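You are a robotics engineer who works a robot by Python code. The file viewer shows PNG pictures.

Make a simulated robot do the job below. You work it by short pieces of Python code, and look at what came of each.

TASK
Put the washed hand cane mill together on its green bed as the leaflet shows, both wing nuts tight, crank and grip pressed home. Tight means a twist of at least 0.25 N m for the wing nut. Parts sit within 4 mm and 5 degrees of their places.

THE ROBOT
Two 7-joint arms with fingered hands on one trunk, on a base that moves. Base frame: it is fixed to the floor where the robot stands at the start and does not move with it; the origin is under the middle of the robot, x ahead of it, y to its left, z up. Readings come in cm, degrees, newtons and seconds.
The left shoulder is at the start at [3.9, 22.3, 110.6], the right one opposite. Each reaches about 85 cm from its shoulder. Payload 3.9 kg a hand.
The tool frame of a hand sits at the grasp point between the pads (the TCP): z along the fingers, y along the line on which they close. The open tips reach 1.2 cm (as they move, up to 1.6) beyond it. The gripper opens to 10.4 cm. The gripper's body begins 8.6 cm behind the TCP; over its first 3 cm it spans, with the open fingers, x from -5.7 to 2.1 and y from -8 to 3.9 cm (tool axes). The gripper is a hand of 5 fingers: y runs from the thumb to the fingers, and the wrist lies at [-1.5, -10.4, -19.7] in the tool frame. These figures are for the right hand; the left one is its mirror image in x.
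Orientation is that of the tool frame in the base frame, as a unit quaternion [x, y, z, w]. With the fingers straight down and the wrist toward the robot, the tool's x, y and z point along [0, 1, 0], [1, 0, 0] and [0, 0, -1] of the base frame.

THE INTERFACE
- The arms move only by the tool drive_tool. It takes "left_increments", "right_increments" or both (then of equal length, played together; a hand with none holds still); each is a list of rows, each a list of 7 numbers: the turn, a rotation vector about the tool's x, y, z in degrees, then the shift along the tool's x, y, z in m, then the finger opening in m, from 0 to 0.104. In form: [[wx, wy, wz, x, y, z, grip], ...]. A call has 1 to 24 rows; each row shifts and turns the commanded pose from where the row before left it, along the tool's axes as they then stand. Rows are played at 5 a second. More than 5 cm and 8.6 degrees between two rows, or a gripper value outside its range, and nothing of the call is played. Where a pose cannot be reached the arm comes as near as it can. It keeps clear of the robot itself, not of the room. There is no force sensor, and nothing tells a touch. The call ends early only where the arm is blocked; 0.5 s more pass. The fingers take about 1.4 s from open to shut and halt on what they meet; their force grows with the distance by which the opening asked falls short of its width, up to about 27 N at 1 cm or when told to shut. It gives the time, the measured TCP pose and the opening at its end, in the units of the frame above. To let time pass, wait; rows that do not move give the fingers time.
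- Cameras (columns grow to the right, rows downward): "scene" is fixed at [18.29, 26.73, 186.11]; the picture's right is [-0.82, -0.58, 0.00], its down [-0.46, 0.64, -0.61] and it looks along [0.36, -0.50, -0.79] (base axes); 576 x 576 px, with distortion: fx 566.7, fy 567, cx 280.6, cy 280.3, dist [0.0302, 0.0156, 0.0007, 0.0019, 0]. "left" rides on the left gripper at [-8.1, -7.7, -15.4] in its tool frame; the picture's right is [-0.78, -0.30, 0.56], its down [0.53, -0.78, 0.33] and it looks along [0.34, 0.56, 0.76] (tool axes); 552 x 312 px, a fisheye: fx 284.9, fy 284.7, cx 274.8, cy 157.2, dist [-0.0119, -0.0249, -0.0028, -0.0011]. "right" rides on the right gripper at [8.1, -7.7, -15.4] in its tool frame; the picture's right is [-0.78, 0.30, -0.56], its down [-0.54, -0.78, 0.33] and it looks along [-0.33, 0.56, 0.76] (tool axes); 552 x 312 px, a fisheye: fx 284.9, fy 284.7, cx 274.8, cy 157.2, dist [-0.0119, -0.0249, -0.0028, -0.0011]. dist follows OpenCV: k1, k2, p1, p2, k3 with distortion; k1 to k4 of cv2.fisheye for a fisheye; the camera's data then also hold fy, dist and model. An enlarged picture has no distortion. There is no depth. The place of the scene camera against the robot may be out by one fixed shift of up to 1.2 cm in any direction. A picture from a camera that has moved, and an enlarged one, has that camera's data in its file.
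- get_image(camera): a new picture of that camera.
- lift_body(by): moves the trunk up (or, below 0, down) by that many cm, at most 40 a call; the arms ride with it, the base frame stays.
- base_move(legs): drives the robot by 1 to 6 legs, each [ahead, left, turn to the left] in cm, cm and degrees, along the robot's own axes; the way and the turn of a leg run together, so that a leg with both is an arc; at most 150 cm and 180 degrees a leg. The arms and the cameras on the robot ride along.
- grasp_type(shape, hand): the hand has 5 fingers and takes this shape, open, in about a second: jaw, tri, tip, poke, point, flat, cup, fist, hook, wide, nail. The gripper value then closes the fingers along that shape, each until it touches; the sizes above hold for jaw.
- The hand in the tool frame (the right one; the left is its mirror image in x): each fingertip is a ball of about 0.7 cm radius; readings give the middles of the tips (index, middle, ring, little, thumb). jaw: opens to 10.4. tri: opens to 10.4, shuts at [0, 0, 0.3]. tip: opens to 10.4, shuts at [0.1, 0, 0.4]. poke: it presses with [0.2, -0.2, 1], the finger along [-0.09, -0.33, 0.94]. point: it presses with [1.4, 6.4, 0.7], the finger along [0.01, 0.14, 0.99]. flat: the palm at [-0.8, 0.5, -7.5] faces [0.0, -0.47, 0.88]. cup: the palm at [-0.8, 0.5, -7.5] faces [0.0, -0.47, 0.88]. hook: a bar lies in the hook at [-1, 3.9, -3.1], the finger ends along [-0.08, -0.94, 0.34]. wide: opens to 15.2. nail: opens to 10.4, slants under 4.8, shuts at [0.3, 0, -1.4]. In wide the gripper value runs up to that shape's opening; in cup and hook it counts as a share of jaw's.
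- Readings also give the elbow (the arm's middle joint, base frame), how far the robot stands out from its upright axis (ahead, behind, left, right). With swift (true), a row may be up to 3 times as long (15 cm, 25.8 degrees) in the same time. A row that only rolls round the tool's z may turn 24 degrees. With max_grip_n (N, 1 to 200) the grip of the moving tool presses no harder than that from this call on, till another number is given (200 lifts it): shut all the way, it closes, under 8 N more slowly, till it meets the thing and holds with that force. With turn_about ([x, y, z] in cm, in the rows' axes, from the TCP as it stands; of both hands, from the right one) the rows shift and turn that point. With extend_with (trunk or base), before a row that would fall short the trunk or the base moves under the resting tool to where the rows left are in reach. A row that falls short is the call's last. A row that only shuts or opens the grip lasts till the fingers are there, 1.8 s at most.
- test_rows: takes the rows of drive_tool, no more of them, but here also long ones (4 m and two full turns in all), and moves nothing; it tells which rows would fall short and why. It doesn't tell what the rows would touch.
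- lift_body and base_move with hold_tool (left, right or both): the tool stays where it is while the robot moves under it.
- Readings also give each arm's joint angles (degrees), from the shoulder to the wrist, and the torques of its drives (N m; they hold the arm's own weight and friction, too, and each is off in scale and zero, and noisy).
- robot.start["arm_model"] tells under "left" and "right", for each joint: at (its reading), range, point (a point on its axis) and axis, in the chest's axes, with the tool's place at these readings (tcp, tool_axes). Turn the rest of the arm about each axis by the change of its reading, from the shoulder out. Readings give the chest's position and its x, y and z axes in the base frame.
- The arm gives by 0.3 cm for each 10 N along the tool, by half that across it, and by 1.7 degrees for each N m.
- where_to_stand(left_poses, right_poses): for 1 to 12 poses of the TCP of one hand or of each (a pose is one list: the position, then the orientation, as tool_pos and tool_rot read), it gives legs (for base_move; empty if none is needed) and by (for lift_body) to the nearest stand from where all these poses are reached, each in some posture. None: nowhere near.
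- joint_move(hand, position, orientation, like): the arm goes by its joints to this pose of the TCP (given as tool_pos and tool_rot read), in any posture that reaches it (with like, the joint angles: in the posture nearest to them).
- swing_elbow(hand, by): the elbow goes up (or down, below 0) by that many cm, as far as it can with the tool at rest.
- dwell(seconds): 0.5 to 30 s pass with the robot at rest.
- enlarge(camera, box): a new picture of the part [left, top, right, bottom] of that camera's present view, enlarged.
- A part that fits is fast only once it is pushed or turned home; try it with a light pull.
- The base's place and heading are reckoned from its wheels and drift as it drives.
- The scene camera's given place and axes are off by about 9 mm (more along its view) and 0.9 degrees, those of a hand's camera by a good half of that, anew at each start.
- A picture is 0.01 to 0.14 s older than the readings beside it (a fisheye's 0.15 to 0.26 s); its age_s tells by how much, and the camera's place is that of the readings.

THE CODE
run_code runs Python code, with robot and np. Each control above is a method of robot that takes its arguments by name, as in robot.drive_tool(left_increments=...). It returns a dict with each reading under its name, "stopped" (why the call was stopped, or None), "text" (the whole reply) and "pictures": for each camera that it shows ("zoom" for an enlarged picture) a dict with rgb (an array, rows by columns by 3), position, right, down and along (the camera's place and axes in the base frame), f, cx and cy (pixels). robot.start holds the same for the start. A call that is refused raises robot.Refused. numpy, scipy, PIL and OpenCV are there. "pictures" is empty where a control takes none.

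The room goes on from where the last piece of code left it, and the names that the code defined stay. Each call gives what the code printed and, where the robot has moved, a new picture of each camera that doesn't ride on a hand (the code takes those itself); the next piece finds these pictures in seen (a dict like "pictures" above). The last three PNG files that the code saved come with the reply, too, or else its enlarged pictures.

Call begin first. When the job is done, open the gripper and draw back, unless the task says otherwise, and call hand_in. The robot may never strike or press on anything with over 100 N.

Request:
begin()

```text
The code runs in /workdir/runs/start0.
time_s: 0.0
left_tool_pos: [50.29, -3.46, 124.52]
left_tool_rot: [0.707, 0.707, -0.001, -0.001]
left_grip_width: 10.38
left_shape: jaw
left_fingertips: [[-0.6, 5.82, 0.3], [1.08, 5.89, 0.41], [2.75, 5.98, -0.04], [4.26, 5.68, -1.88], [-0.01, -5.88, 0.16]]
left_joint angles: [121.2, 1.0, -58.5, 66.7, 65.3, -112.9, 57.5]
left_joint torques: [14.43, 4.1, 4.45, 0.53, -0.89, 0.39, -0.1]
left_elbow: [32.95, 21.11, 125.65]
right_tool_pos: [31.36, -34.3, 125.56]
right_tool_rot: [0.708, 0.706, 0.001, -0.001]
right_grip_width: 10.33
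right_shape: jaw
right_fingertips: [[0.63, 5.81, 0.34], [-1.07, 5.93, 0.4], [-2.8, 5.86, -0.07], [-4.33, 5.7, -1.95], [0.01, -5.95, 0.27]]
right_joint angles: [19.4, 119.1, 38.5, 106.5, -61.2, 93.2, -147.3]
right_joint torques: [3.48, 6.97, 5.65, -5.19, -0.3, -0.83, -0.03]
right_elbow: [1.58, -50.43, 127.64]
trunk travel left (down, up): [-22.5, 16.6]
robot x, y, heading: [0.23, 0.33, 0.1]
stands out: [57.9, 40.5, 28.6, 58.4]
chest position: [-0.03, -0.27, 110.86]
chest axes: [[0.9949, 0.0002, -0.1007], [0.0, 1.0, 0.0019], [0.1007, -0.0019, 0.9949]]
at 0 s; pictures: scene
```

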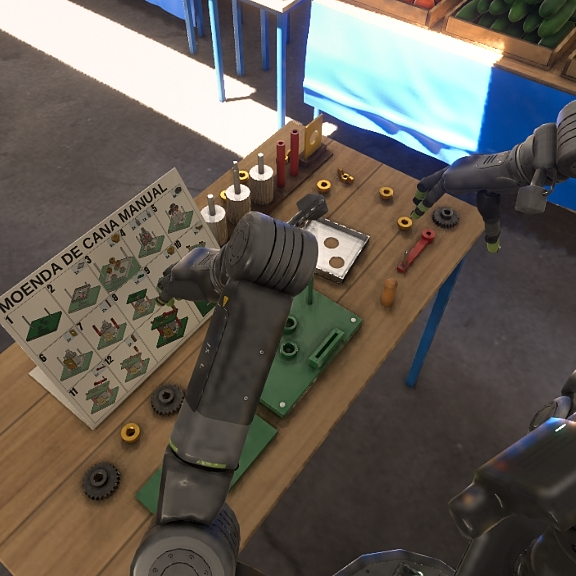

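```python
import json
from PIL import Image
print({k:v for k,v in robot.start.items() if k not in ('pictures','text')})
p=robot.start['pictures']['scene']; print({k:v for k,v in p.items() if k!='rgb'})
r=robot.enlarge(camera='scene',box=[0,160,240,440])
print(r['text'])
z=r['pictures']['zoom'];print(z['rgb'].shape,{k:v for k,v in z.items() if k!='rgb'})
Image.fromarray(z['rgb']).save('a.png')
for c in ['left','right']:
    r=robot.get_image(camera=c); Image.fromarray(r['pictures'][c]['rgb']).save(c+'.png'); print({k:v for k,v in r['pictures'][c].items() if k!='rgb'})
```

```text
{'stopped': None, 'time_s': 0.0, 'left_tool_pos': [50.29, -3.46, 124.52], 'left_tool_rot': [0.707, 0.707, -0.001, -0.001], 'left_grip_width': 10.38, 'left_shape': 'jaw', 'left_fingertips': [[-0.6, 5.82, 0.3], [1.08, 5.89, 0.41], [2.75, 5.98, -0.04], [4.26, 5.68, -1.88], [-0.01, -5.88, 0.16]], 'left_joint angles': [121.2, 1.0, -58.5, 66.7, 65.3, -112.9, 57.5], 'left_joint torques': [14.43, 4.1, 4.45, 0.53, -0.89, 0.39, -0.1], 'left_elbow': [32.95, 21.11, 125.65], 'right_tool_pos': [31.36, -34.3, 125.56], 'right_tool_rot': [0.708, 0.706, 0.001, -0.001], 'right_grip_width': 10.33, 'right_shape': 'jaw', 'right_fingertips': [[0.63, 5.81, 0.34], [-1.07, 5.93, 0.4], [-2.8, 5.86, -0.07], [-4.33, 5.7, -1.95], [0.01, -5.95, 0.27]], 'right_joint angles': [19.4, 119.1, 38.5, 106.5, -61.2, 93.2, -147.3], 'right_joint torques': [3.48, 6.97, 5.65, -5.19, -0.3, -0.83, -0.03], 'right_elbow': [1.58, -50.43, 127.64], 'trunk travel left (down, up)': [-22.5, 16.6], 'robot x, y, heading': [0.23, 0.33, 0.1], 'stands out': [57.9, 40.5, 28.6, 58.4], 'chest position': [-0.03, -0.27, 110.86], 'chest axes': [[0.9949, 0.0002, -0.1007], [0.0, 1.0, 0.0019], [0.1007, -0.0019, 0.9949]], 'arm_model': {'left': {'at': [121.21, 0.95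, -58.47, 66.75, 65.34, -112.89, 57.54], 'range': [[-66.0, 170.0], [-23.0, 147.0], [-147.0, 147.0], [2.0, 144.0], [-164.0, 164.0], [-115.0, 115.0], [-172.0, 172.0]], 'point': [[3.94, 15.57, 0.03], [3.94, 22.52, 0.01], [12.34, 22.69, 5.11], [31.43, 21.39, 17.91], [34.16, 14.59, 24.54], [36.2, -1.36, 37.37], [39.94, -1.37, 33.33]], 'axis': [[-0.0002, -1.0, 0.0019], [-0.5186, 0.0017, 0.855], [-0.8549, -0.0174, -0.5185], [0.4494, -0.5243, -0.7233], [-0.0993, 0.7753, -0.6237], [-0.6193, -0.5388, -0.5711], [-0.6789, 0.0021, 0.7342]], 'slides': [False, False, False, False, False, False, False], 'tcp': [48.57, -2.91, 18.8], 'tool_axes': [[-0.0003, 1.0, -0.0032], [0.995, 0.0006, 0.1003], [0.1003, -0.0031, -0.995]]}, 'right': {'at': [19.36, 119.14, 38.53, 106.47, -61.19, 93.15, -147.33], 'range': [[-66.0, 170.0], [-23.0, 147.0], [-147.0, 147.0], [2.0, 144.0], [-164.0, 164.0], [-115.0, 115.0], [-172.0, 172.0]], 'point': [[3.93, -15.14, 0.09], [3.93, -22.09, 0.1], [2.34, -30.67, 4.63], [-0.26, -50.07, 16.75], [5.36, -46.35, 23.97], [17.29, -35.25, 36.52], [21.03, -35.26, 32.48]], 'axis': [[-0.0002, -1.0, 0.0019], [-0.9433, -0.0005, -0.3321], [-0.1619, -0.8725, 0.461], [-0.8144, 0.3819, 0.4369], [0.5803, 0.5396, 0.6101], [-0.3949, 0.8415, -0.3687], [0.6793, -0.0027, -0.7338]], 'slides': [False, False, False, False, False, False, False], 'tcp': [29.68, -33.81, 17.94], 'tool_axes': [[0.0015, 1.0, -0.0023], [0.9949, -0.0012, 0.1009], [0.1009, -0.0024, -0.9949]]}}}
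{'position': array([ 18.29,  26.73, 186.11]), 'right': array([-0.8151, -0.5793,  0.    ]), 'down': array([-0.4571,  0.6431, -0.6144]), 'along': array([ 0.3559, -0.5008, -0.789 ]), 'f': 566.7, 'cx': 280.6, 'cy': 280.3, 'fy': 567.0, 'dist': array([0.0302, 0.0156, 0.0007, 0.0019, 0.    ]), 'model': 'radial', 'age_s': 0.108}
2.06 times; it has an f, cx and cy of its own
(576, 576, 3) {'position': array([ 18.29,  26.73, 186.11]), 'right': array([-0.8151, -0.5793,  0.    ]), 'down': array([-0.4571,  0.6431, -0.6144]), 'along': array([ 0.3559, -0.5008, -0.789 ]), 'f': 1168.9, 'cx': 606.8, 'cy': 247.7, 'age_s': 0.108}
{'position': array([ 42.42, -11.49, 140.14]), 'right': array([-0.2963, -0.7745, -0.5589]), 'down': array([-0.7766,  0.5361, -0.3311]), 'along': array([ 0.5561,  0.3359, -0.7603]), 'f': 284.9, 'cx': 274.8, 'cy': 157.2, 'fy': 284.7, 'dist': array([-0.0119, -0.0249, -0.0028, -0.0011]), 'model': 'fisheye', 'age_s': 0.212}
{'position': array([ 23.61, -26.22, 141.05]), 'right': array([ 0.295 , -0.778 ,  0.5548]), 'down': array([-0.7779, -0.5327, -0.3334]), 'along': array([ 0.5548, -0.3332, -0.7623]), 'f': 284.9, 'cx': 274.8, 'cy': 157.2, 'fy': 284.7, 'dist': array([-0.0119, -0.0249, -0.0028, -0.0011]), 'model': 'fisheye', 'age_s': 0.184}
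at 0 s; pictures: a.png, left.png, right.png
```

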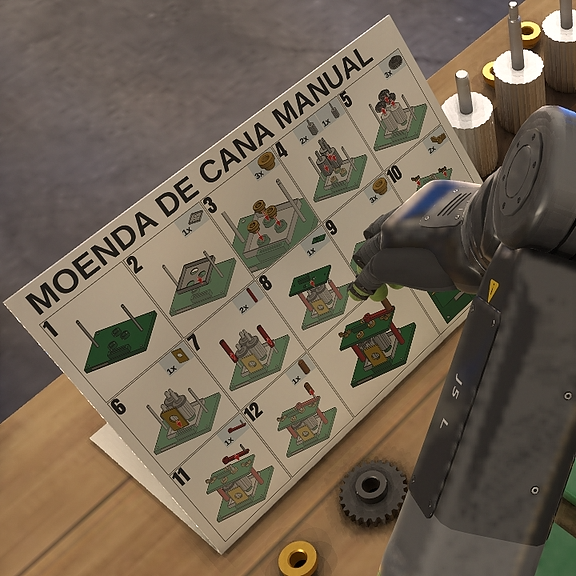

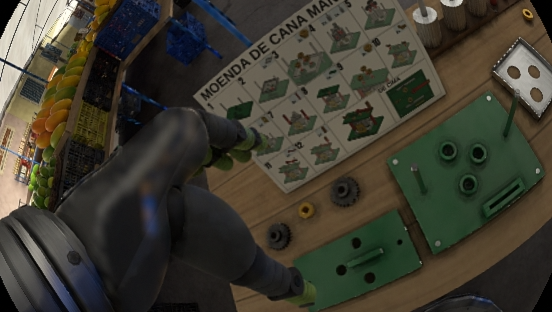

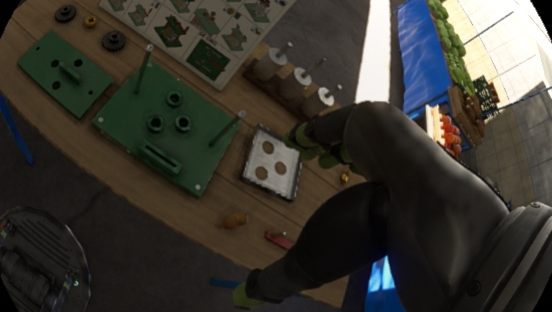

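```python
import cv2, time
from scipy.spatial.transform import Rotation as Rot
from PIL import Image, ImageDraw
np.set_printoptions(precision=2,suppress=True,linewidth=150)
S={'last':robot.start}
G={'left':0.104,'right':0.104}
def upd(r):
    if 'left_tool_pos' in r or 'right_tool_pos' in r:
        d=dict(S['last']); d.update(r); S['last']=d
    return r
def pose(h):
    r=S['last']; return np.array(r[h+'_tool_pos'],float), Rot.from_quat(r[h+'_tool_rot']).as_matrix()
def mkrows(p0,R0,p1,R1,g,step=4.0,astep=7.0,nmin=1):
    rv=Rot.from_matrix(R0.T@R1).as_rotvec()
    n=int(max(nmin,np.ceil(np.linalg.norm(p1-p0)/step-1e-6),np.ceil(np.degrees(np.linalg.norm(rv))/astep-1e-6)))
    rows=[];R=R0.copy();dR=Rot.from_rotvec(rv/n).as_matrix()
    for i in range(n):
        d=R.T@((p1-p0)/n)/100
        rows.append([*map(float,np.degrees(rv/n)),*map(float,d),float(g)]); R=R@dR
    return rows
Rdown=np.array([[0,1,0],[1,0,0],[0,0,-1.]])
def Rz(a): return Rot.from_euler('z',a,degrees=True).as_matrix()
def Rx(a): return Rot.from_euler('x',a,degrees=True).as_matrix()
def Ry(a): return Rot.from_euler('y',a,degrees=True).as_matrix()
p,R=pose('left')
rows=mkrows(p,R,np.array([35,42,125.]),Rdown,0.104)
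print(robot.test_rows(left_increments=rows)['text'])
r=upd(robot.drive_tool(left_increments=rows)); print(r['text']); print(r.keys())
```

```text
every row is in reach
left fingertips at the last pose, as now bent (base frame): [[40.7, 41.6, 124.9], [40.8, 43.3, 124.8], [40.9, 45.0, 125.2], [40.6, 46.5, 127.1], [29.0, 42.2, 125.0]]
time_s: 3.6
left_tool_pos: [34.74, 42.19, 125.33]
left_tool_rot: [0.707, 0.707, 0.0, -0.001]
left_grip_width: 10.37
left_shape: jaw
left_fingertips: [[-0.6, 5.82, 0.3], [1.08, 5.89, 0.41], [2.75, 5.98, -0.04], [4.26, 5.68, -1.88], [-0.01, -5.88, 0.16]]
left_joint angles: [143.3, 72.9, -75.6, 95.3, 95.7, -114.2, 24.0]
left_joint torques: [6.0, -7.96, 3.73, -0.5, -0.6, 0.75, -0.15]
left_elbow: [11.22, 53.04, 119.7]
right_tool_pos: [31.25, -34.26, 125.53]
right_tool_rot: [0.708, 0.706, 0.001, -0.001]
right_grip_width: 10.33
right_shape: jaw
right_fingertips: [[0.63, 5.81, 0.34], [-1.07, 5.93, 0.4], [-2.8, 5.86, -0.07], [-4.33, 5.7, -1.95], [0.01, -5.95, 0.27]]
right_joint angles: [19.4, 118.9, 38.4, 106.5, -61.3, 93.2, -147.4]
right_joint torques: [3.68, 7.47, 5.78, -5.14, -0.36, -0.82, 0.01]
right_elbow: [1.36, -50.51, 127.56]
left joints allow a turn about the tool's z of: [80.0, -30.0]
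trunk travel left (down, up): [-22.5, 16.6]
robot x, y, heading: [0.23, 0.33, 0.1]
stands out: [42.4, 40.5, 59.6, 58.2]
chest position: [-0.25, 0.06, 110.96]
chest axes: [[0.9951, 0.0, -0.099], [0.0, 1.0, -0.0003], [0.099, 0.0003, 0.9951]]
dict_keys(['stopped', 'text', 'time_s', 'left_tool_pos', 'left_tool_rot', 'left_grip_width', 'left_shape', 'left_fingertips', 'left_joint angles', 'left_joint torques', 'left_elbow', 'right_tool_pos', 'right_tool_rot', 'right_grip_width', 'right_shape', 'right_fingertips', 'right_joint angles', 'right_joint torques', 'right_elbow', "left joints allow a turn about the tool's z of", 'trunk travel left (down, up)', 'robot x, y, heading', 'stands out', 'chest position', 'chest axes', 'pictures'])
at 4 s; pictures: scene
```

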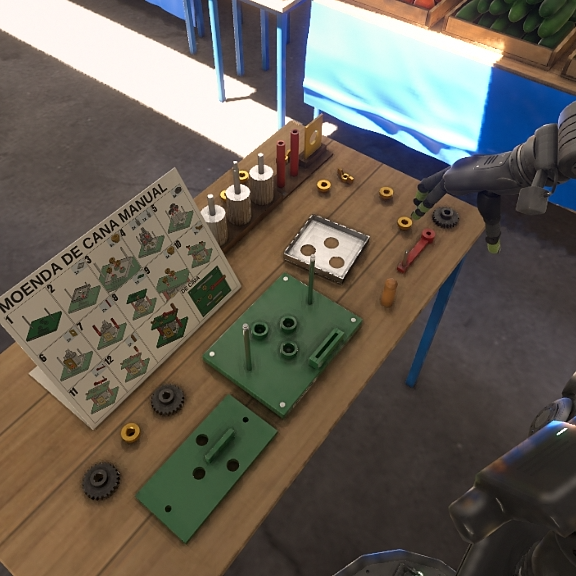

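```python
def zoom(cam,box,name=None):
    r=robot.enlarge(camera=cam,box=[int(round(b)) for b in box]); z=r['pictures']['zoom']
    if name: Image.fromarray(z['rgb']).save(name)
    return z
z1=zoom('scene',[10,270,106,366],'a.png')
z2=zoom('scene',[80,215,176,311],'b.png')
z3=zoom('scene',[145,185,241,281],'c.png')
```

```text
at 4 s; pictures: a.png, b.png, c.png
```

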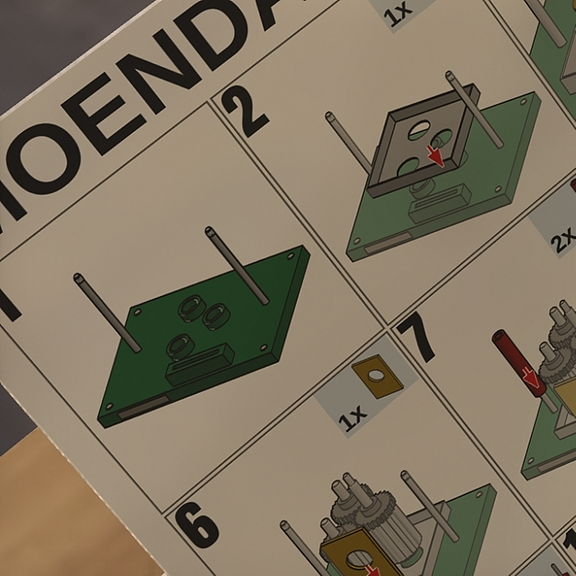

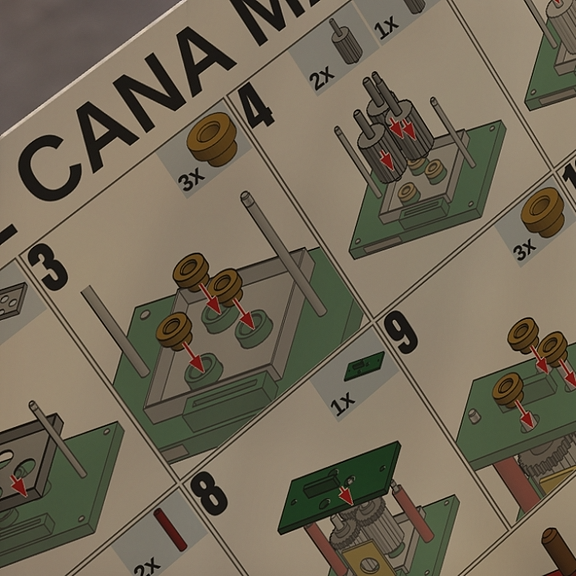

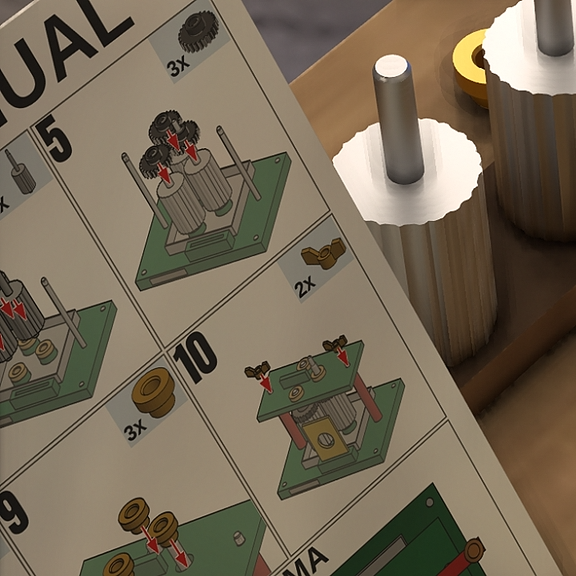

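```python
z1=zoom('scene',[45,330,141,426],'a.png')
z2=zoom('scene',[105,280,201,376],'b.png')
z3=zoom('scene',[150,235,246,331],'c.png')
```

```text
at 4 s; pictures: a.png, b.png, c.png
```

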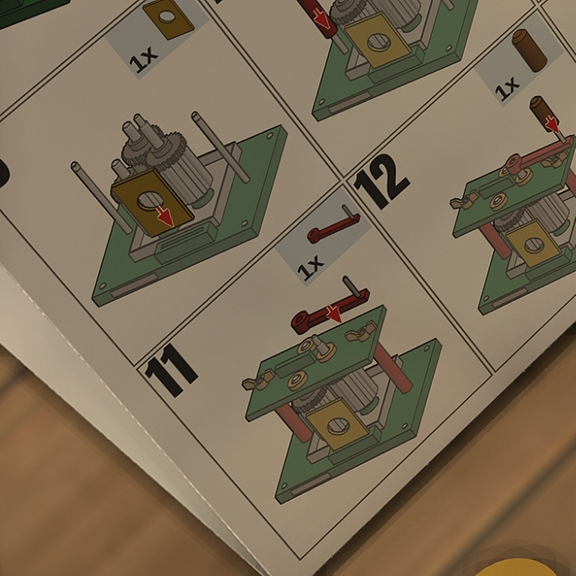

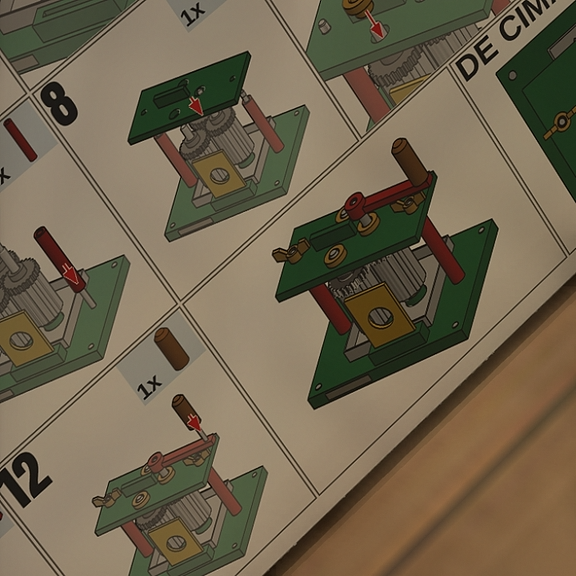

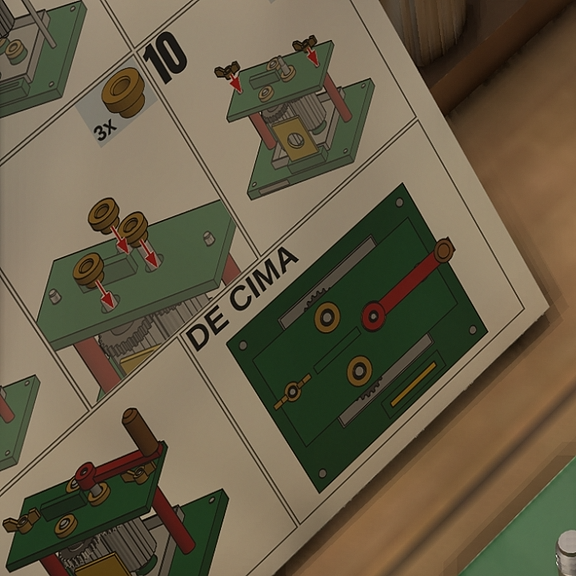

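```python
z1=zoom('scene',[190,110,350,270],'a.png')
z2=zoom('scene',[310,160,470,320],'b.png')
z3=zoom('scene',[195,245,375,425],'c.png')
```

```text
at 4 s; pictures: a.png, b.png, c.png
```

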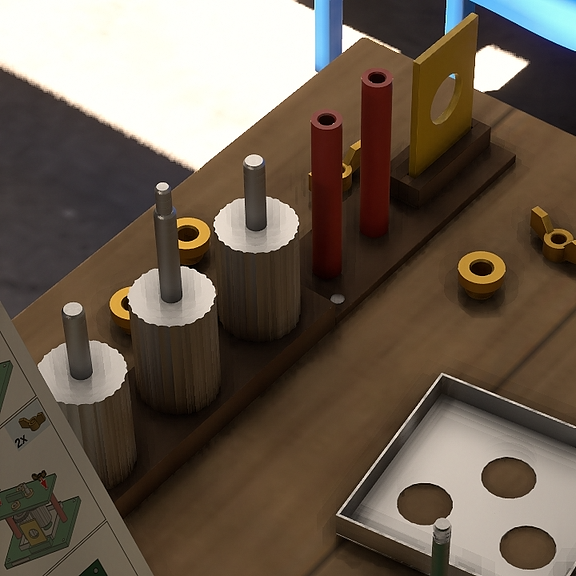

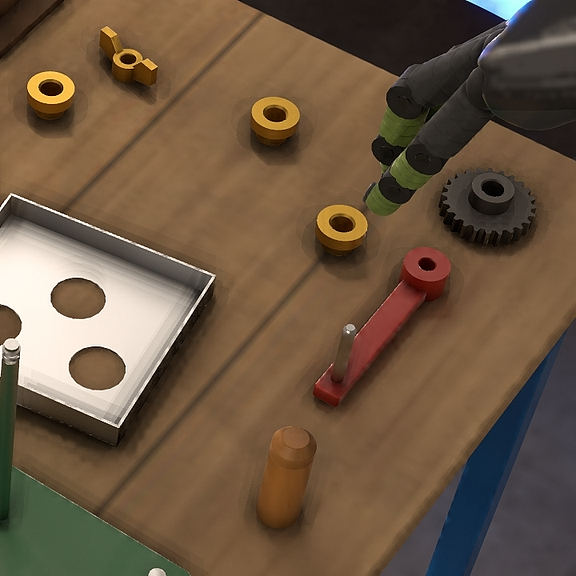

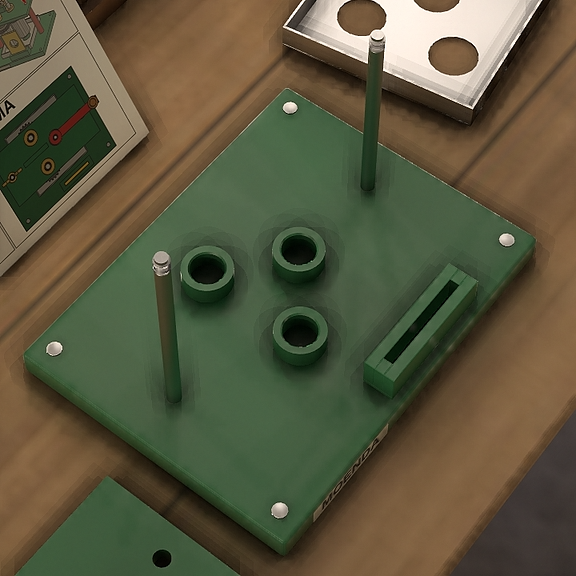

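```python
z1=zoom('scene',[390,195,486,291],'a.png')
z2=zoom('scene',[75,375,215,515],'b.png')
z3=zoom('scene',[130,390,290,550],'c.png')
```

```text
at 4 s; pictures: a.png, b.png, c.png
```

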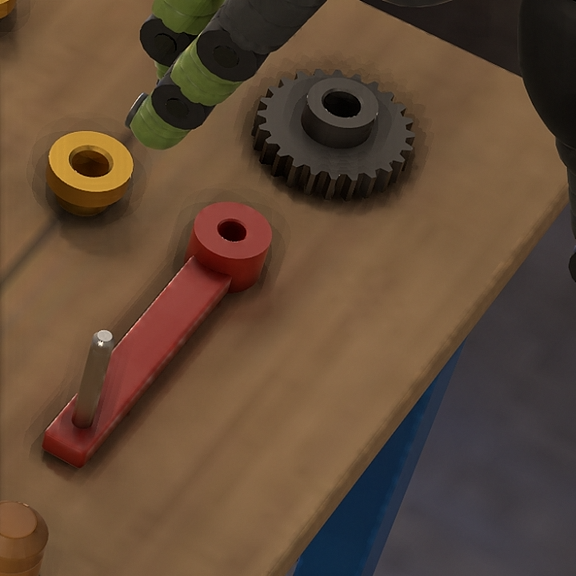

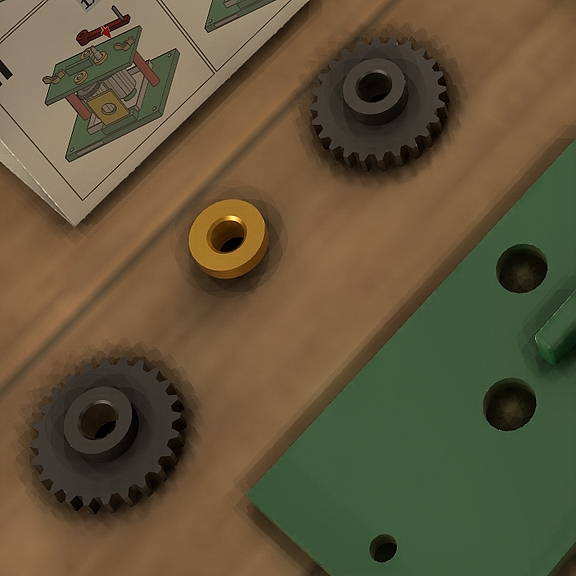

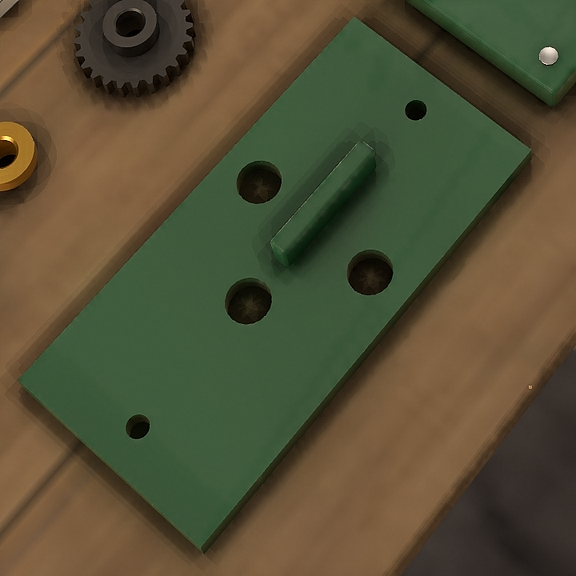

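```python
z1=zoom('scene',[190,145,286,241],'a.png')
z2=zoom('scene',[264,108,360,204],'b.png')
z3=zoom('scene',[275,200,375,300],'c.png')
```

```text
at 4 s; pictures: a.png, b.png, c.png
```

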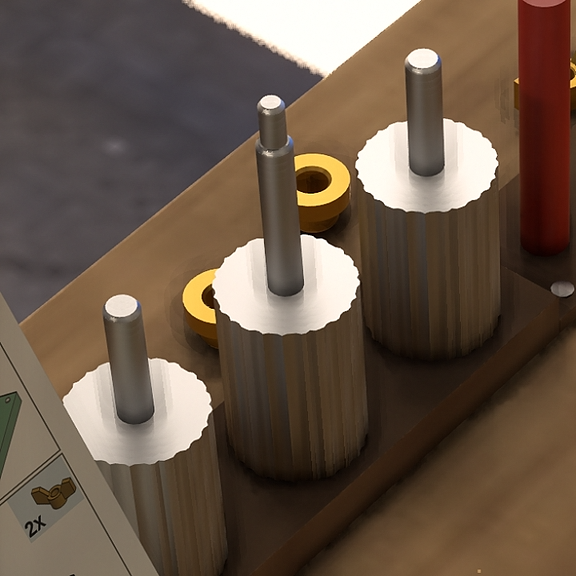

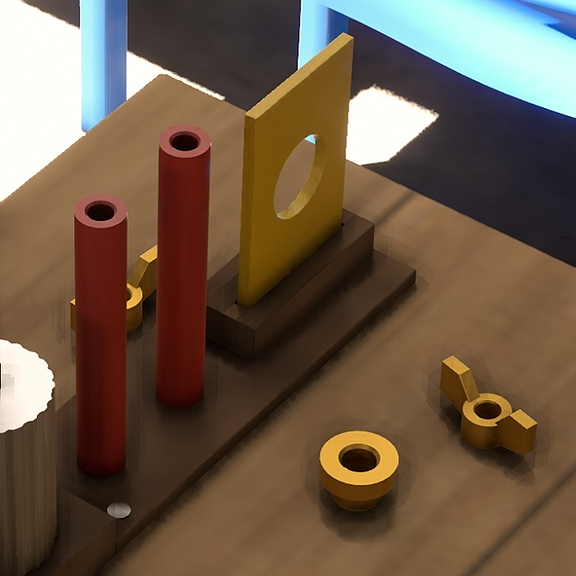

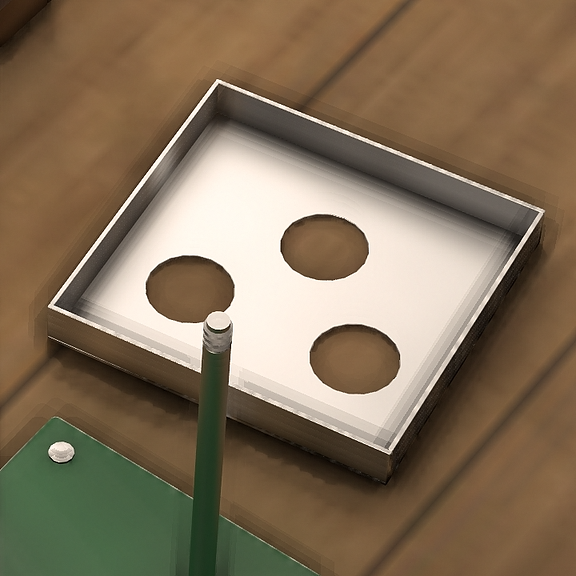

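```python
def camR(p): return np.array([p['right'],p['down'],p['along']],float).T
def orth(R):
    U,_,V=np.linalg.svd(R); return U@V
def pix2cam(p,uv):
    uv=np.atleast_2d(np.array(uv,float))
    K=np.array([[p['f'],0,p['cx']],[0,p.get('fy',p['f']),p['cy']],[0,0,1]])
    if 'dist' in p and p.get('model')=='fisheye':
        n=cv2.fisheye.undistortPoints(uv.reshape(-1,1,2),K,np.array(p['dist'],float)).reshape(-1,2)
    elif 'dist' in p:
        n=cv2.undistortPoints(uv.reshape(-1,1,2),K,np.array(p['dist'],float)).reshape(-1,2)
    else:
        n=(uv-K[:2,2])/[K[0,0],K[1,1]]
    d=np.c_[n,np.ones(len(n))]; return d/np.linalg.norm(d,axis=1)[:,None]
def ray(p,uv):
    return np.array(p['position'],float),(pix2cam(p,uv)@orth(camR(p)).T)[0]
def tri(rays):
    A=np.zeros((3,3));b=np.zeros(3)
    for o,d in rays:
        M=np.eye(3)-np.outer(d,d);A+=M;b+=M@o
    X=np.linalg.solve(A,b); return X,[float(np.linalg.norm(np.cross(X-o,d))) for o,d in rays]
def onz(p,uv,z):
    o,d=ray(p,uv); return o+d*(z-o[2])/d[2]
sc=seen['scene']
pr=robot.get_image(camera='right')['pictures']['right']
pl=robot.get_image(camera='left')['pictures']['left']
Image.fromarray(pr['rgb']).resize((1104,624),Image.LANCZOS).save('a.png')
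Image.fromarray(pl['rgb']).resize((1104,624),Image.LANCZOS).save('b.png')
for a,b in [((282,404),(100,119)),((353,320),(198,186)),((246,326),(149,47)),((312,256),(242,114))]:
    print(tri([ray(sc,a),ray(pr,b)]))
z=zoom('right',[90,40,260,210],'c.png'); print({k:v for k,v in z.items() if k!='rgb'},z['rgb'].shape)
```

```text
(array([ 45.25, -11.46,  88.94]), [0.1604906565107419, 0.16049065651073885])
(array([ 44.39, -35.18,  89.33]), [0.5238730916271739, 0.5238730916271701])
(array([ 54.4 , -13.74, 104.13]), [0.04827710229277408, 0.04827710229277527])
(array([ 53.81, -33.48, 104.28]), [0.09056175498131483, 0.09056175498132908])
{'position': array([ 23.52, -25.93, 140.96]), 'right': array([ 0.3 , -0.78,  0.56]), 'down': array([-0.78, -0.54, -0.33]), 'along': array([ 0.56, -0.33, -0.76]), 'f': 702.2, 'cx': 588.4, 'cy': 384.3, 'age_s': 0.168} (552, 552, 3)
at 4 s; pictures: a.png, b.png, c.png
```

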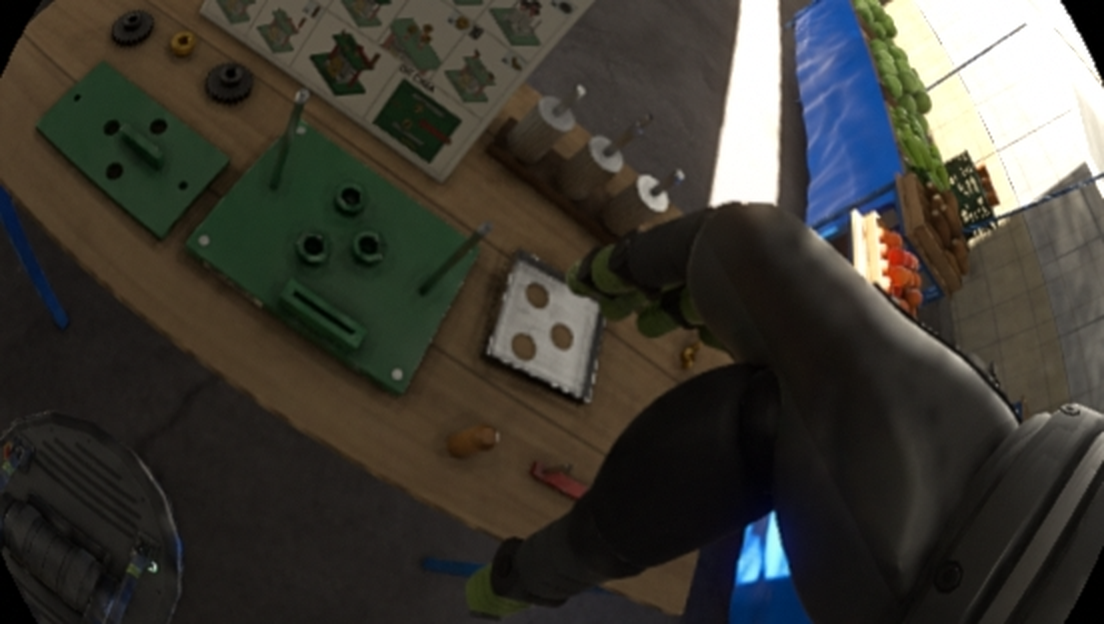

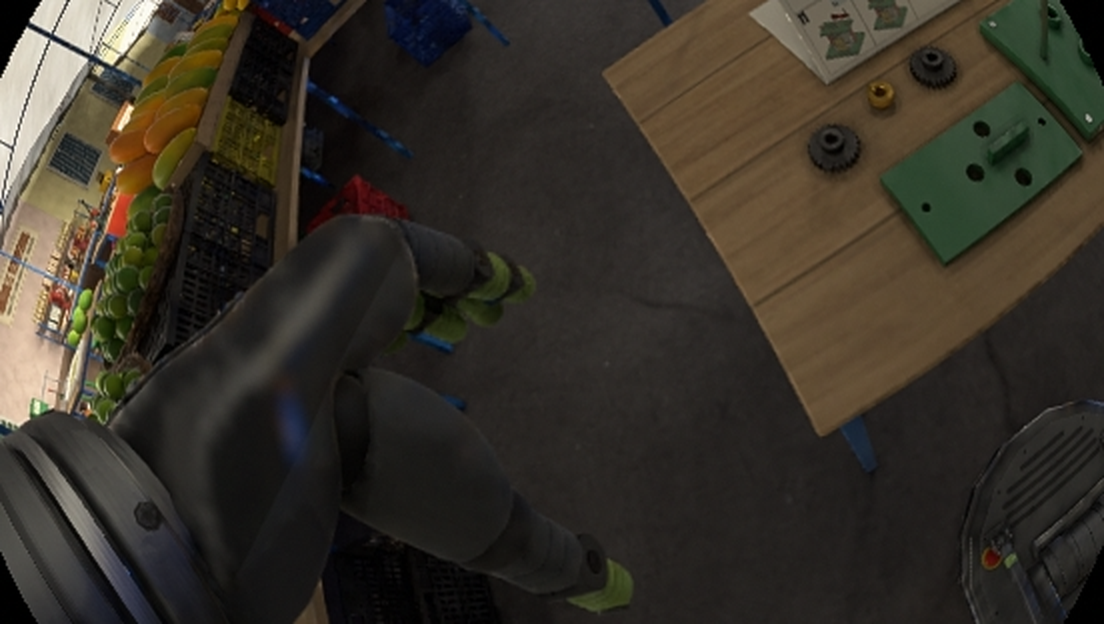

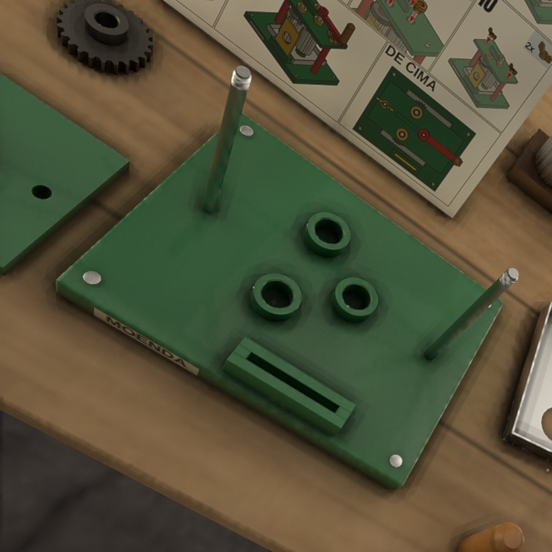

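```python
items={'gearL1':((101,479),89),'gearL2':((168,397),89),'bushL':((130,432),89),'top':((219,443),90),'bed':((279,335),90),'tray':((327,246),88),'grip':((390,284),93),'crankhub':((429,235),89),'crankend':((402,268),88),
'gearR':((446,213),89),'b1':((404,222),89),'b2':((386,191),89),'b3':((323,185),89),'wn1':((345,176),89),'wn2':((285,157),89),'b4':((242,175),89),'b5':((226,195),89),
'r1':((213,214),98),'r2':((238,192),98),'r3':((261,172),98),'s1':((281,143),101),'s2':((295,131),101),'plate':((314,120),99),
'leafBL':((95,429),87),'leafBR':((241,288),87),'tabcorner':((290,121),87),'tabc2':((480,210),87),'tabedge':((300,480),87)}
for k,(uv,z) in items.items(): print(k,onz(sc,uv,z))
print(robot.where_to_stand(right_poses=[[72,-55,100,.707,.707,0,0],[76,-45,90,.707,.707,0,0],[55,-22,92,.707,.707,0,0],[42,-65,89,.707,.707,0,0],[55,-22,125,.707,.707,0,0]])['text'])
```

```text
gearL1 [62.24 17.59 89.  ]
gearL2 [63.26 -0.2  89.  ]
bushL [64.17  8.79 89.  ]
top [49.54  1.43 90.  ]
bed [ 53.88 -22.8   90.  ]
tray [ 59.64 -49.88  88.  ]
grip [ 41.3  -44.68  93.  ]
crankhub [ 41.87 -65.54  89.  ]
crankend [ 42.53 -54.03  88.  ]
gearR [ 41.77 -74.29  89.  ]
b1 [ 48.5  -65.91  89.  ]
b2 [ 57.08 -72.75  89.  ]
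b3 [ 70.93 -65.6   89.  ]
wn1 [ 68.19 -71.6   89.  ]
wn2 [ 84.8  -68.81  89.  ]
b4 [ 89.69 -56.82  89.  ]
b5 [ 88.44 -48.79  89.  ]
r1 [ 80.53 -35.54  98.  ]
r2 [ 80.35 -44.1   98.  ]
r3 [ 80.12 -52.43  98.  ]
s1 [ 80.22 -60.54 101.  ]
s2 [ 80.07 -66.11 101.  ]
plate [ 80.13 -74.6   99.  ]
leafBL [70.76 11.69 87.  ]
leafBR [ 68.84 -29.4   87.  ]
tabcorner [ 93.94 -84.26  87.  ]
tabc2 [ 35.98 -82.04  87.  ]
tabedge [34.88 -2.38 87.  ]
legs: [[15.0, -7.5, 0.0]]
by: 0.0
at 4 s; pictures: scene
```

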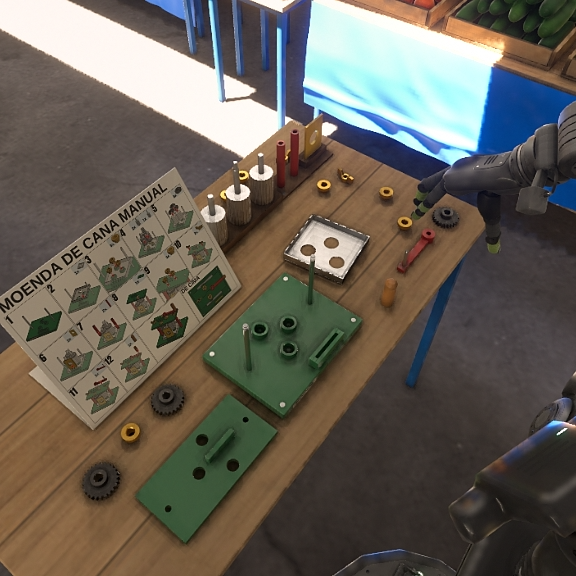

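```python
def hold(h,g,n=1,**kw):
    G[h]=g
    return upd(robot.drive_tool(**{h+'_increments':[[0,0,0,0,0,0,g]]*n},**kw))
ims=[]
for sh in ['tri','tip']:
    r=upd(robot.grasp_type(shape=sh,hand='right')); print(sh,r['right_grip_width'],r['right_fingertips'])
    for g in [0.06,0.03,0.012,0.0]:
        r=hold('right',g); print(g,r['right_grip_width'],r['right_fingertips'],r['right_tool_pos'],r['right_tool_rot'],r['time_s'])
        if g in(0.03,):
            robot.dwell(seconds=0.5)
            ims.append(robot.get_image(camera='right')['pictures']['right']['rgb'])
            ims.append(zoom('scene',[400,130,560,290])['rgb'][:552,:552])
    hold('right',0.104)
Image.fromarray(np.hstack([np.vstack(ims[:2]),np.vstack(ims[2:])])).save('a.png')
```

```text
tri 10.21 [[0.78, 5.77, 0.23], [-0.85, 5.92, 0.37], [-2.6, -0.65, -5.28], [-3.63, -0.96, -5.65], [0.01, -5.95, 0.27]]
0.06 5.95 [[0.81, 3.72, 0.33], [-0.94, 3.71, 0.45], [-2.5, -0.68, -5.68], [-3.55, -0.77, -6.22], [-0.01, -3.61, 0.31]] [31.25, -34.26, 125.53] [0.708, 0.706, 0.001, -0.001] 6.5
0.03 2.92 [[0.8, 2.18, 0.43], [-0.92, 2.2, 0.35], [-2.5, -0.68, -5.68], [-3.55, -0.77, -6.22], [-0.01, -2.31, 0.25]] [31.25, -34.26, 125.53] [0.708, 0.706, 0.001, -0.001] 8.1
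0.012 1.24 [[0.76, 1.2, 0.39], [-0.88, 1.18, 0.38], [-2.5, -0.68, -5.68], [-3.55, -0.77, -6.22], [0.02, -0.99, 0.22]] [31.25, -34.26, 125.53] [0.708, 0.706, 0.001, -0.001] 10.0
0.0 0.01 [[1.03, 0.16, 0.38], [-0.78, 0.1, 0.29], [-2.47, -0.62, -5.64], [-3.63, -0.9, -6.41], [-0.06, -0.32, 0.27]] [31.25, -34.26, 125.53] [0.708, 0.706, 0.001, -0.001] 11.1
tip 9.05 [[-0.01, 5.79, 0.2], [-0.93, -0.33, -4.32], [-2.52, -0.74, -5.56], [-3.6, -0.77, -6.21], [-0.02, -5.91, 0.1]]
0.06 5.92 [[-0.03, 3.75, 0.43], [-0.89, -0.26, -4.78], [-2.52, -0.74, -5.56], [-3.6, -0.77, -6.21], [-0.03, -3.74, 0.32]] [31.25, -34.26, 125.53] [0.708, 0.706, 0.001, -0.001] 19.0
0.03 2.77 [[-0.07, 2.11, 0.4], [-0.91, -0.39, -4.65], [-2.52, -0.74, -5.56], [-3.74, -0.73, -6.18], [0.0, -2.19, 0.33]] [31.25, -34.26, 125.53] [0.708, 0.706, 0.001, -0.001] 20.5
0.012 1.15 [[0.13, 0.79, 0.25], [-0.86, -0.45, -4.76], [-2.52, -0.74, -5.56], [-3.54, -0.87, -6.23], [0.01, -0.98, 0.23]] [31.25, -34.26, 125.53] [0.708, 0.706, 0.001, -0.001] 22.2
0.0 0.0 [[0.15, 0.39, 0.38], [-0.88, -0.32, -4.91], [-2.44, -0.72, -5.83], [-3.6, -0.85, -6.41], [-0.05, -0.45, 0.17]] [31.25, -34.26, 125.53] [0.708, 0.706, 0.001, -0.001] 23.1
at 28 s; pictures: scene, a.png
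```

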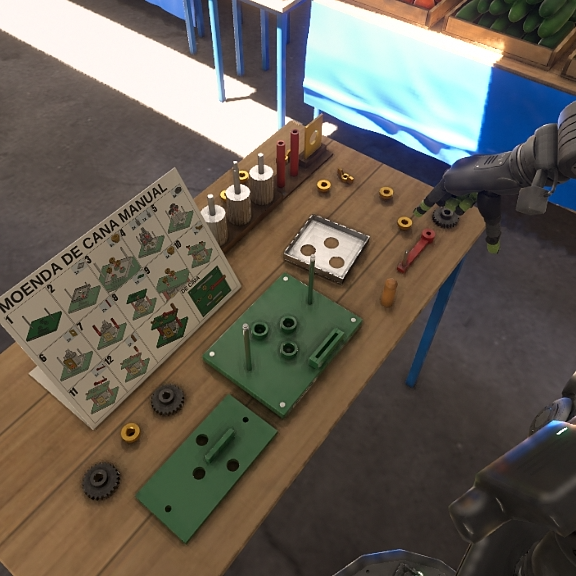

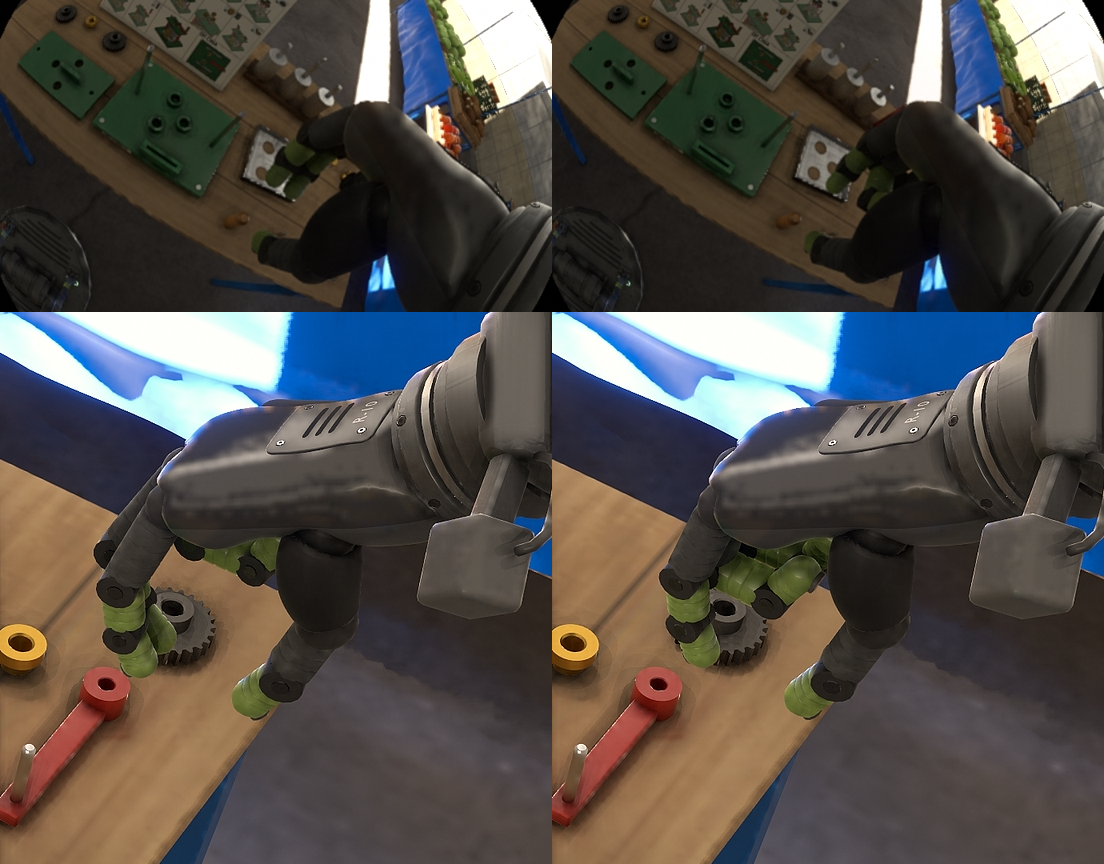

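```python
from scipy.optimize import least_squares
AM=robot.start['arm_model']
def fk(h,q,full=False):
    m=AM[h];R=np.eye(3);t=np.zeros(3);pts=[]
    for i in range(7):
        a=np.array(m['axis'][i]);a=a/np.linalg.norm(a);p=np.array(m['point'][i])
        pts.append(R@p+t)
        Ri=Rot.from_rotvec(a*np.radians(q[i]-m['at'][i])).as_matrix()
        t=t+R@(p-Ri@p);R=R@Ri
    P=R@np.array(m['tcp'])+t; RR=R@orth(np.array(m['tool_axes']).T)
    return (P,RR,pts) if full else (P,RR)
def chest():
    r=S['last'];return np.array(r['chest position']),orth(np.array(r['chest axes']).T)
def fkw(h,q,ch=None):
    c,C=ch or chest();P,R=fk(h,q);return C@P+c,C@R
for h in ['left','right']:
    P,R=fkw(h,S['last'][h+'_joint angles']);print(P,pose(h)[0],np.degrees(Rot.from_matrix(R.T@pose(h)[1]).as_rotvec()))
def ik(h,p,R,q0=None,ch=None,w=0.003):
    rg=np.array(AM[h]['range']);q0=np.array(q0 if q0 is not None else S['last'][h+'_joint angles'],float)
    q0=np.clip(q0,rg[:,0]+1,rg[:,1]-1)
    def f(q):
        P,RR=fkw(h,q,ch);return np.r_[P-p,np.degrees(Rot.from_matrix(RR.T@R).as_rotvec())*0.3,(q-q0)*w]
    s=least_squares(f,q0,bounds=(rg[:,0],rg[:,1]));return s.x,np.linalg.norm(s.fun[:6])
def quat(R): return [float(x) for x in Rot.from_matrix(R).as_quat()]
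def P7(p,R): return [float(x) for x in p]+quat(R)
r=upd(robot.grasp_type(shape='tri',hand='right'));r=upd(robot.grasp_type(shape='tri',hand='left'))
print(r['text'])
sets={'tray+bed':[([60,-50,89],0),([60,-50,110],0),([54,-23,90],0),([54,-23,115],0)],
'near':[([48,-66,89],0),([57,-73,89],0),([71,-66,89],0),([42,-74,89],0),([54,-23,90],0),([54,-23,115],0)],
'rollers':[([80,-35,96],0),([80,-52,96],0),([80,-35,112],0),([54,-23,96],0),([54,-23,115],0)],
'far':[([80,-75,96],0),([80,-75,110],0),([90,-57,89],0),([88,-49,89],0),([85,-69,89],0),([54,-23,96],0),([54,-23,120],0)]}
for k,v in sets.items():
    print(k,robot.where_to_stand(right_poses=[P7(p,Rz(a)@Rdown) for p,a in v])['text'].replace('\n',' '))
```

```text
[ 34.64  42.51 125.26] [ 34.75  42.19 125.32] [0.05 0.11 0.08]
[ 31.08 -33.86 125.78] [ 31.25 -34.26 125.53] [0.04 0.23 0.08]
time_s: 30.1
left_tool_pos: [34.74, 42.19, 125.32]
left_tool_rot: [0.707, 0.708, 0.0, -0.001]
left_grip_width: 10.21
left_shape: tri
left_fingertips: [[-0.85, 5.79, 0.26], [0.88, 5.84, 0.35], [2.47, -0.74, -5.07], [3.71, -0.78, -5.54], [-0.01, -5.88, 0.16]]
left_joint angles: [143.3, 72.9, -75.6, 95.3, 95.7, -114.2, 24.0]
left_joint torques: [6.38, -7.58, 3.63, -0.21, -0.52, 0.7, -0.12]
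left_elbow: [11.22, 53.04, 119.7]
right_tool_pos: [31.24, -34.26, 125.53]
right_tool_rot: [0.708, 0.706, 0.001, -0.001]
right_grip_width: 10.17
right_shape: tri
right_fingertips: [[0.89, 5.75, 0.25], [-0.78, 5.88, 0.39], [-2.53, -0.76, -5.59], [-3.63, -0.88, -6.19], [0.02, -5.94, 0.19]]
right_joint angles: [19.4, 118.9, 38.4, 106.5, -61.3, 93.2, -147.4]
right_joint torques: [3.52, 6.83, 6.09, -4.96, -0.31, -0.81, -0.02]
right_elbow: [1.36, -50.51, 127.56]
trunk travel left (down, up): [-22.5, 16.6]
robot x, y, heading: [0.23, 0.33, 0.1]
stands out: [42.4, 40.5, 59.6, 58.2]
chest position: [-0.25, 0.06, 110.96]
chest axes: [[0.9951, 0.0, -0.099], [0.0, 1.0, -0.0003], [0.099, 0.0003, 0.9951]]
tray+bed legs: [[7.5, -7.5, 0.0]] by: 0.0
near legs: [[15.0, -15.0, 0.0]] by: 0.0
rollers legs: [[22.5, -22.5, 0.0]] by: 0.0
far legs: [[30.0, -30.0, 0.0]] by: 10.0
at 30 s; pictures: scene
```

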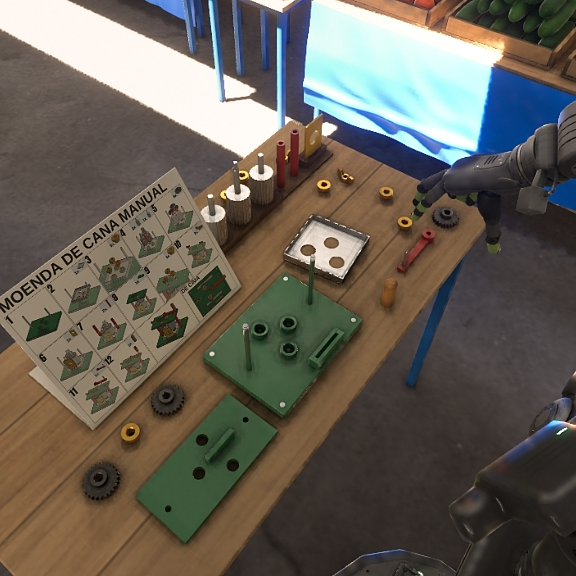

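```python
r=upd(robot.lift_body(by=15)); print(r['text'])
```

```text
time_s: 32.6
left_tool_pos: [34.87, 42.23, 140.03]
left_tool_rot: [0.707, 0.708, 0.0, -0.001]
left_grip_width: 10.21
left_shape: tri
left_fingertips: [[-0.85, 5.79, 0.26], [0.88, 5.84, 0.35], [2.53, -0.72, -5.52], [3.56, -0.76, -6.24], [0.0, -5.98, 0.19]]
left_joint angles: [122.7, 69.8, -60.9, 93.0, 89.7, -115.1, 22.8]
left_joint torques: [7.87, -5.22, 3.75, -0.19, -0.58, 0.62, -0.1]
left_elbow: [11.6, 52.17, 134.12]
right_tool_pos: [31.29, -34.15, 140.74]
right_tool_rot: [0.708, 0.706, 0.001, -0.001]
right_grip_width: 10.18
right_shape: tri
right_fingertips: [[0.89, 5.75, 0.25], [-0.78, 5.88, 0.39], [-2.53, -0.76, -5.59], [-3.63, -0.88, -6.19], [0.02, -5.94, 0.19]]
right_joint angles: [12.8, 123.2, 32.2, 104.5, -60.0, 86.0, -150.4]
right_joint torques: [3.68, 7.49, 6.45, -5.52, -0.26, -0.72, -0.11]
right_elbow: [-1.59, -49.16, 144.91]
trunk travel left (down, up): [-37.5, 1.6]
robot x, y, heading: [0.23, 0.33, 0.1]
stands out: [42.5, 31.5, 59.3, 57.0]
chest position: [-2.93, -0.02, 126.13]
chest axes: [[1.0, 0.0, -0.0009], [0.0, 1.0, -0.0003], [0.0009, 0.0003, 1.0]]
at 33 s; pictures: scene
```

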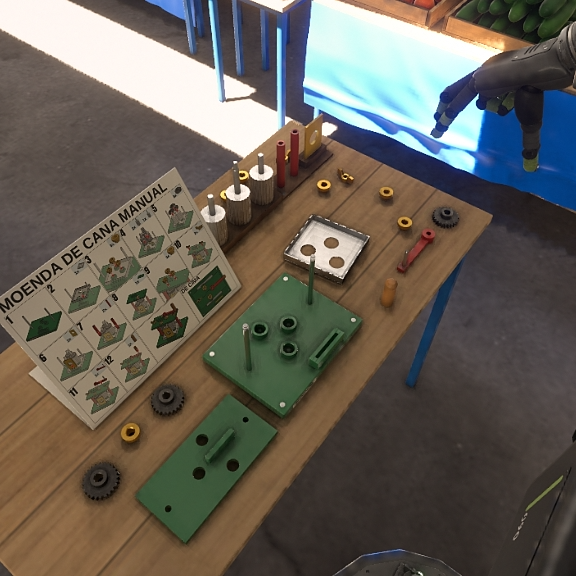

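```python
rng=np.random.default_rng(0)
def chest_at(x,y,th=0,z=126.13): return Rz(th)@np.array([-2.93-0.23,0,0])+np.array([x,y,z]),Rz(th)
def iks(h,p,R,ch=None,n=12,margin=4):
    rg=np.array(AM[h]['range']);out=[]
    mid=rg.mean(1);half=(rg[:,1]-rg[:,0])/2
    for k in range(n):
        q0=mid+half*rng.uniform(-.8,.8,7)
        def f(q):
            P,RR=fkw(h,q,ch);return np.r_[P-p,np.degrees(Rot.from_matrix(RR.T@R).as_rotvec())*0.3,((q-mid)/half)**3*0.1]
        s=least_squares(f,q0,bounds=(rg[:,0]+margin,rg[:,1]-margin),max_nfev=40)
        if np.linalg.norm(s.fun[:6])<0.1 and not any(np.abs(s.x-o).max()<15 for o in out): out.append(s.x)
    return out
t0=time.time()
ch=chest_at(12,-15)
for h in ['right','left']:
  for yaw in [-135,-90,-45,0,45,90,135]:
    for o in iks(h,np.array([54,-23,100.]),Rz(yaw)@Rdown,ch,n=6):
        print(h,yaw,o.round(0),(ch[1]@fk(h,o,True)[2][3]+ch[0]).round(0))
print(time.time()-t0)
```

```text
right -90 [ 105.    5. -121.   91.  -81.   97.  -11.] [ 45. -38. 134.]
right 0 [ 106.   29. -121.  123.   50.  -68.  107.] [ 41. -51. 134.]
right 0 [  93.   34. -107.  122. -134.   78.  -82.] [ 41. -54. 127.]
right 0 [  78.   36.  -90.  122. -139.   88.  -92.] [ 40. -55. 120.]
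right 0 [ 60.  33. -71. 123.  33. -97.  75.] [ 38. -53. 113.]
right 45 [  26.    6.  -16.  118. -149.  104.  168.] [ 29. -40.  98.]
right 90 [ 64.  40. -66. 101. -86.  69. 142.] [ 37. -57. 116.]
right 90 [ 69.  42. -73. 101.  97. -65. -38.] [ 37. -57. 118.]
right 135 [ 77.  29. -82.  81. 116. -87. -86.] [ 42. -51. 120.]
right 135 [ 86.  29. -96.  81. -54.  79.  90.] [ 42. -51. 124.]
left -135 [ 84.   5. -93.  64. -57.  77.  98.] [ 45.   8. 123.]
left -135 [ 80.   5. -85.  64. 115. -81. -79.] [ 45.   8. 120.]
left -90 [  93.   16. -105.   89.  -71.   41.  154.] [ 45.  15. 127.]
left -90 [ 59.  12. -59.  89.  73. -77. -26.] [ 41.  12. 110.]
left -45 [ 75.  17. -85. 104.  51. -67.  45.] [ 44.  15. 118.]
left -45 [  91.   16. -103.  104. -123.   53. -123.] [ 45.  15. 126.]
left -45 [ 42.   2. -47. 104.  28. -92.  15.] [ 36.   7. 103.]
left 0 [  56.    2.  -68.  102.   19. -107.   73.] [ 40.   6. 109.]
left 0 [  90.    5. -101.  102.   50.  -86.  103.] [ 46.   8. 126.]
left 0 [  40.   -8.  -53.  102.   -2. -110.   52.] [ 34.   2. 102.]
left 0 [  95.    3. -107.  102. -126.   81.  -74.] [ 46.   7. 128.]
left 45 [  95.  -11. -107.   83.   73. -100.  139.] [ 45.  -0. 129.]
6.385357618331909
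at 33 s; pictures: none, as the robot has not moved
```

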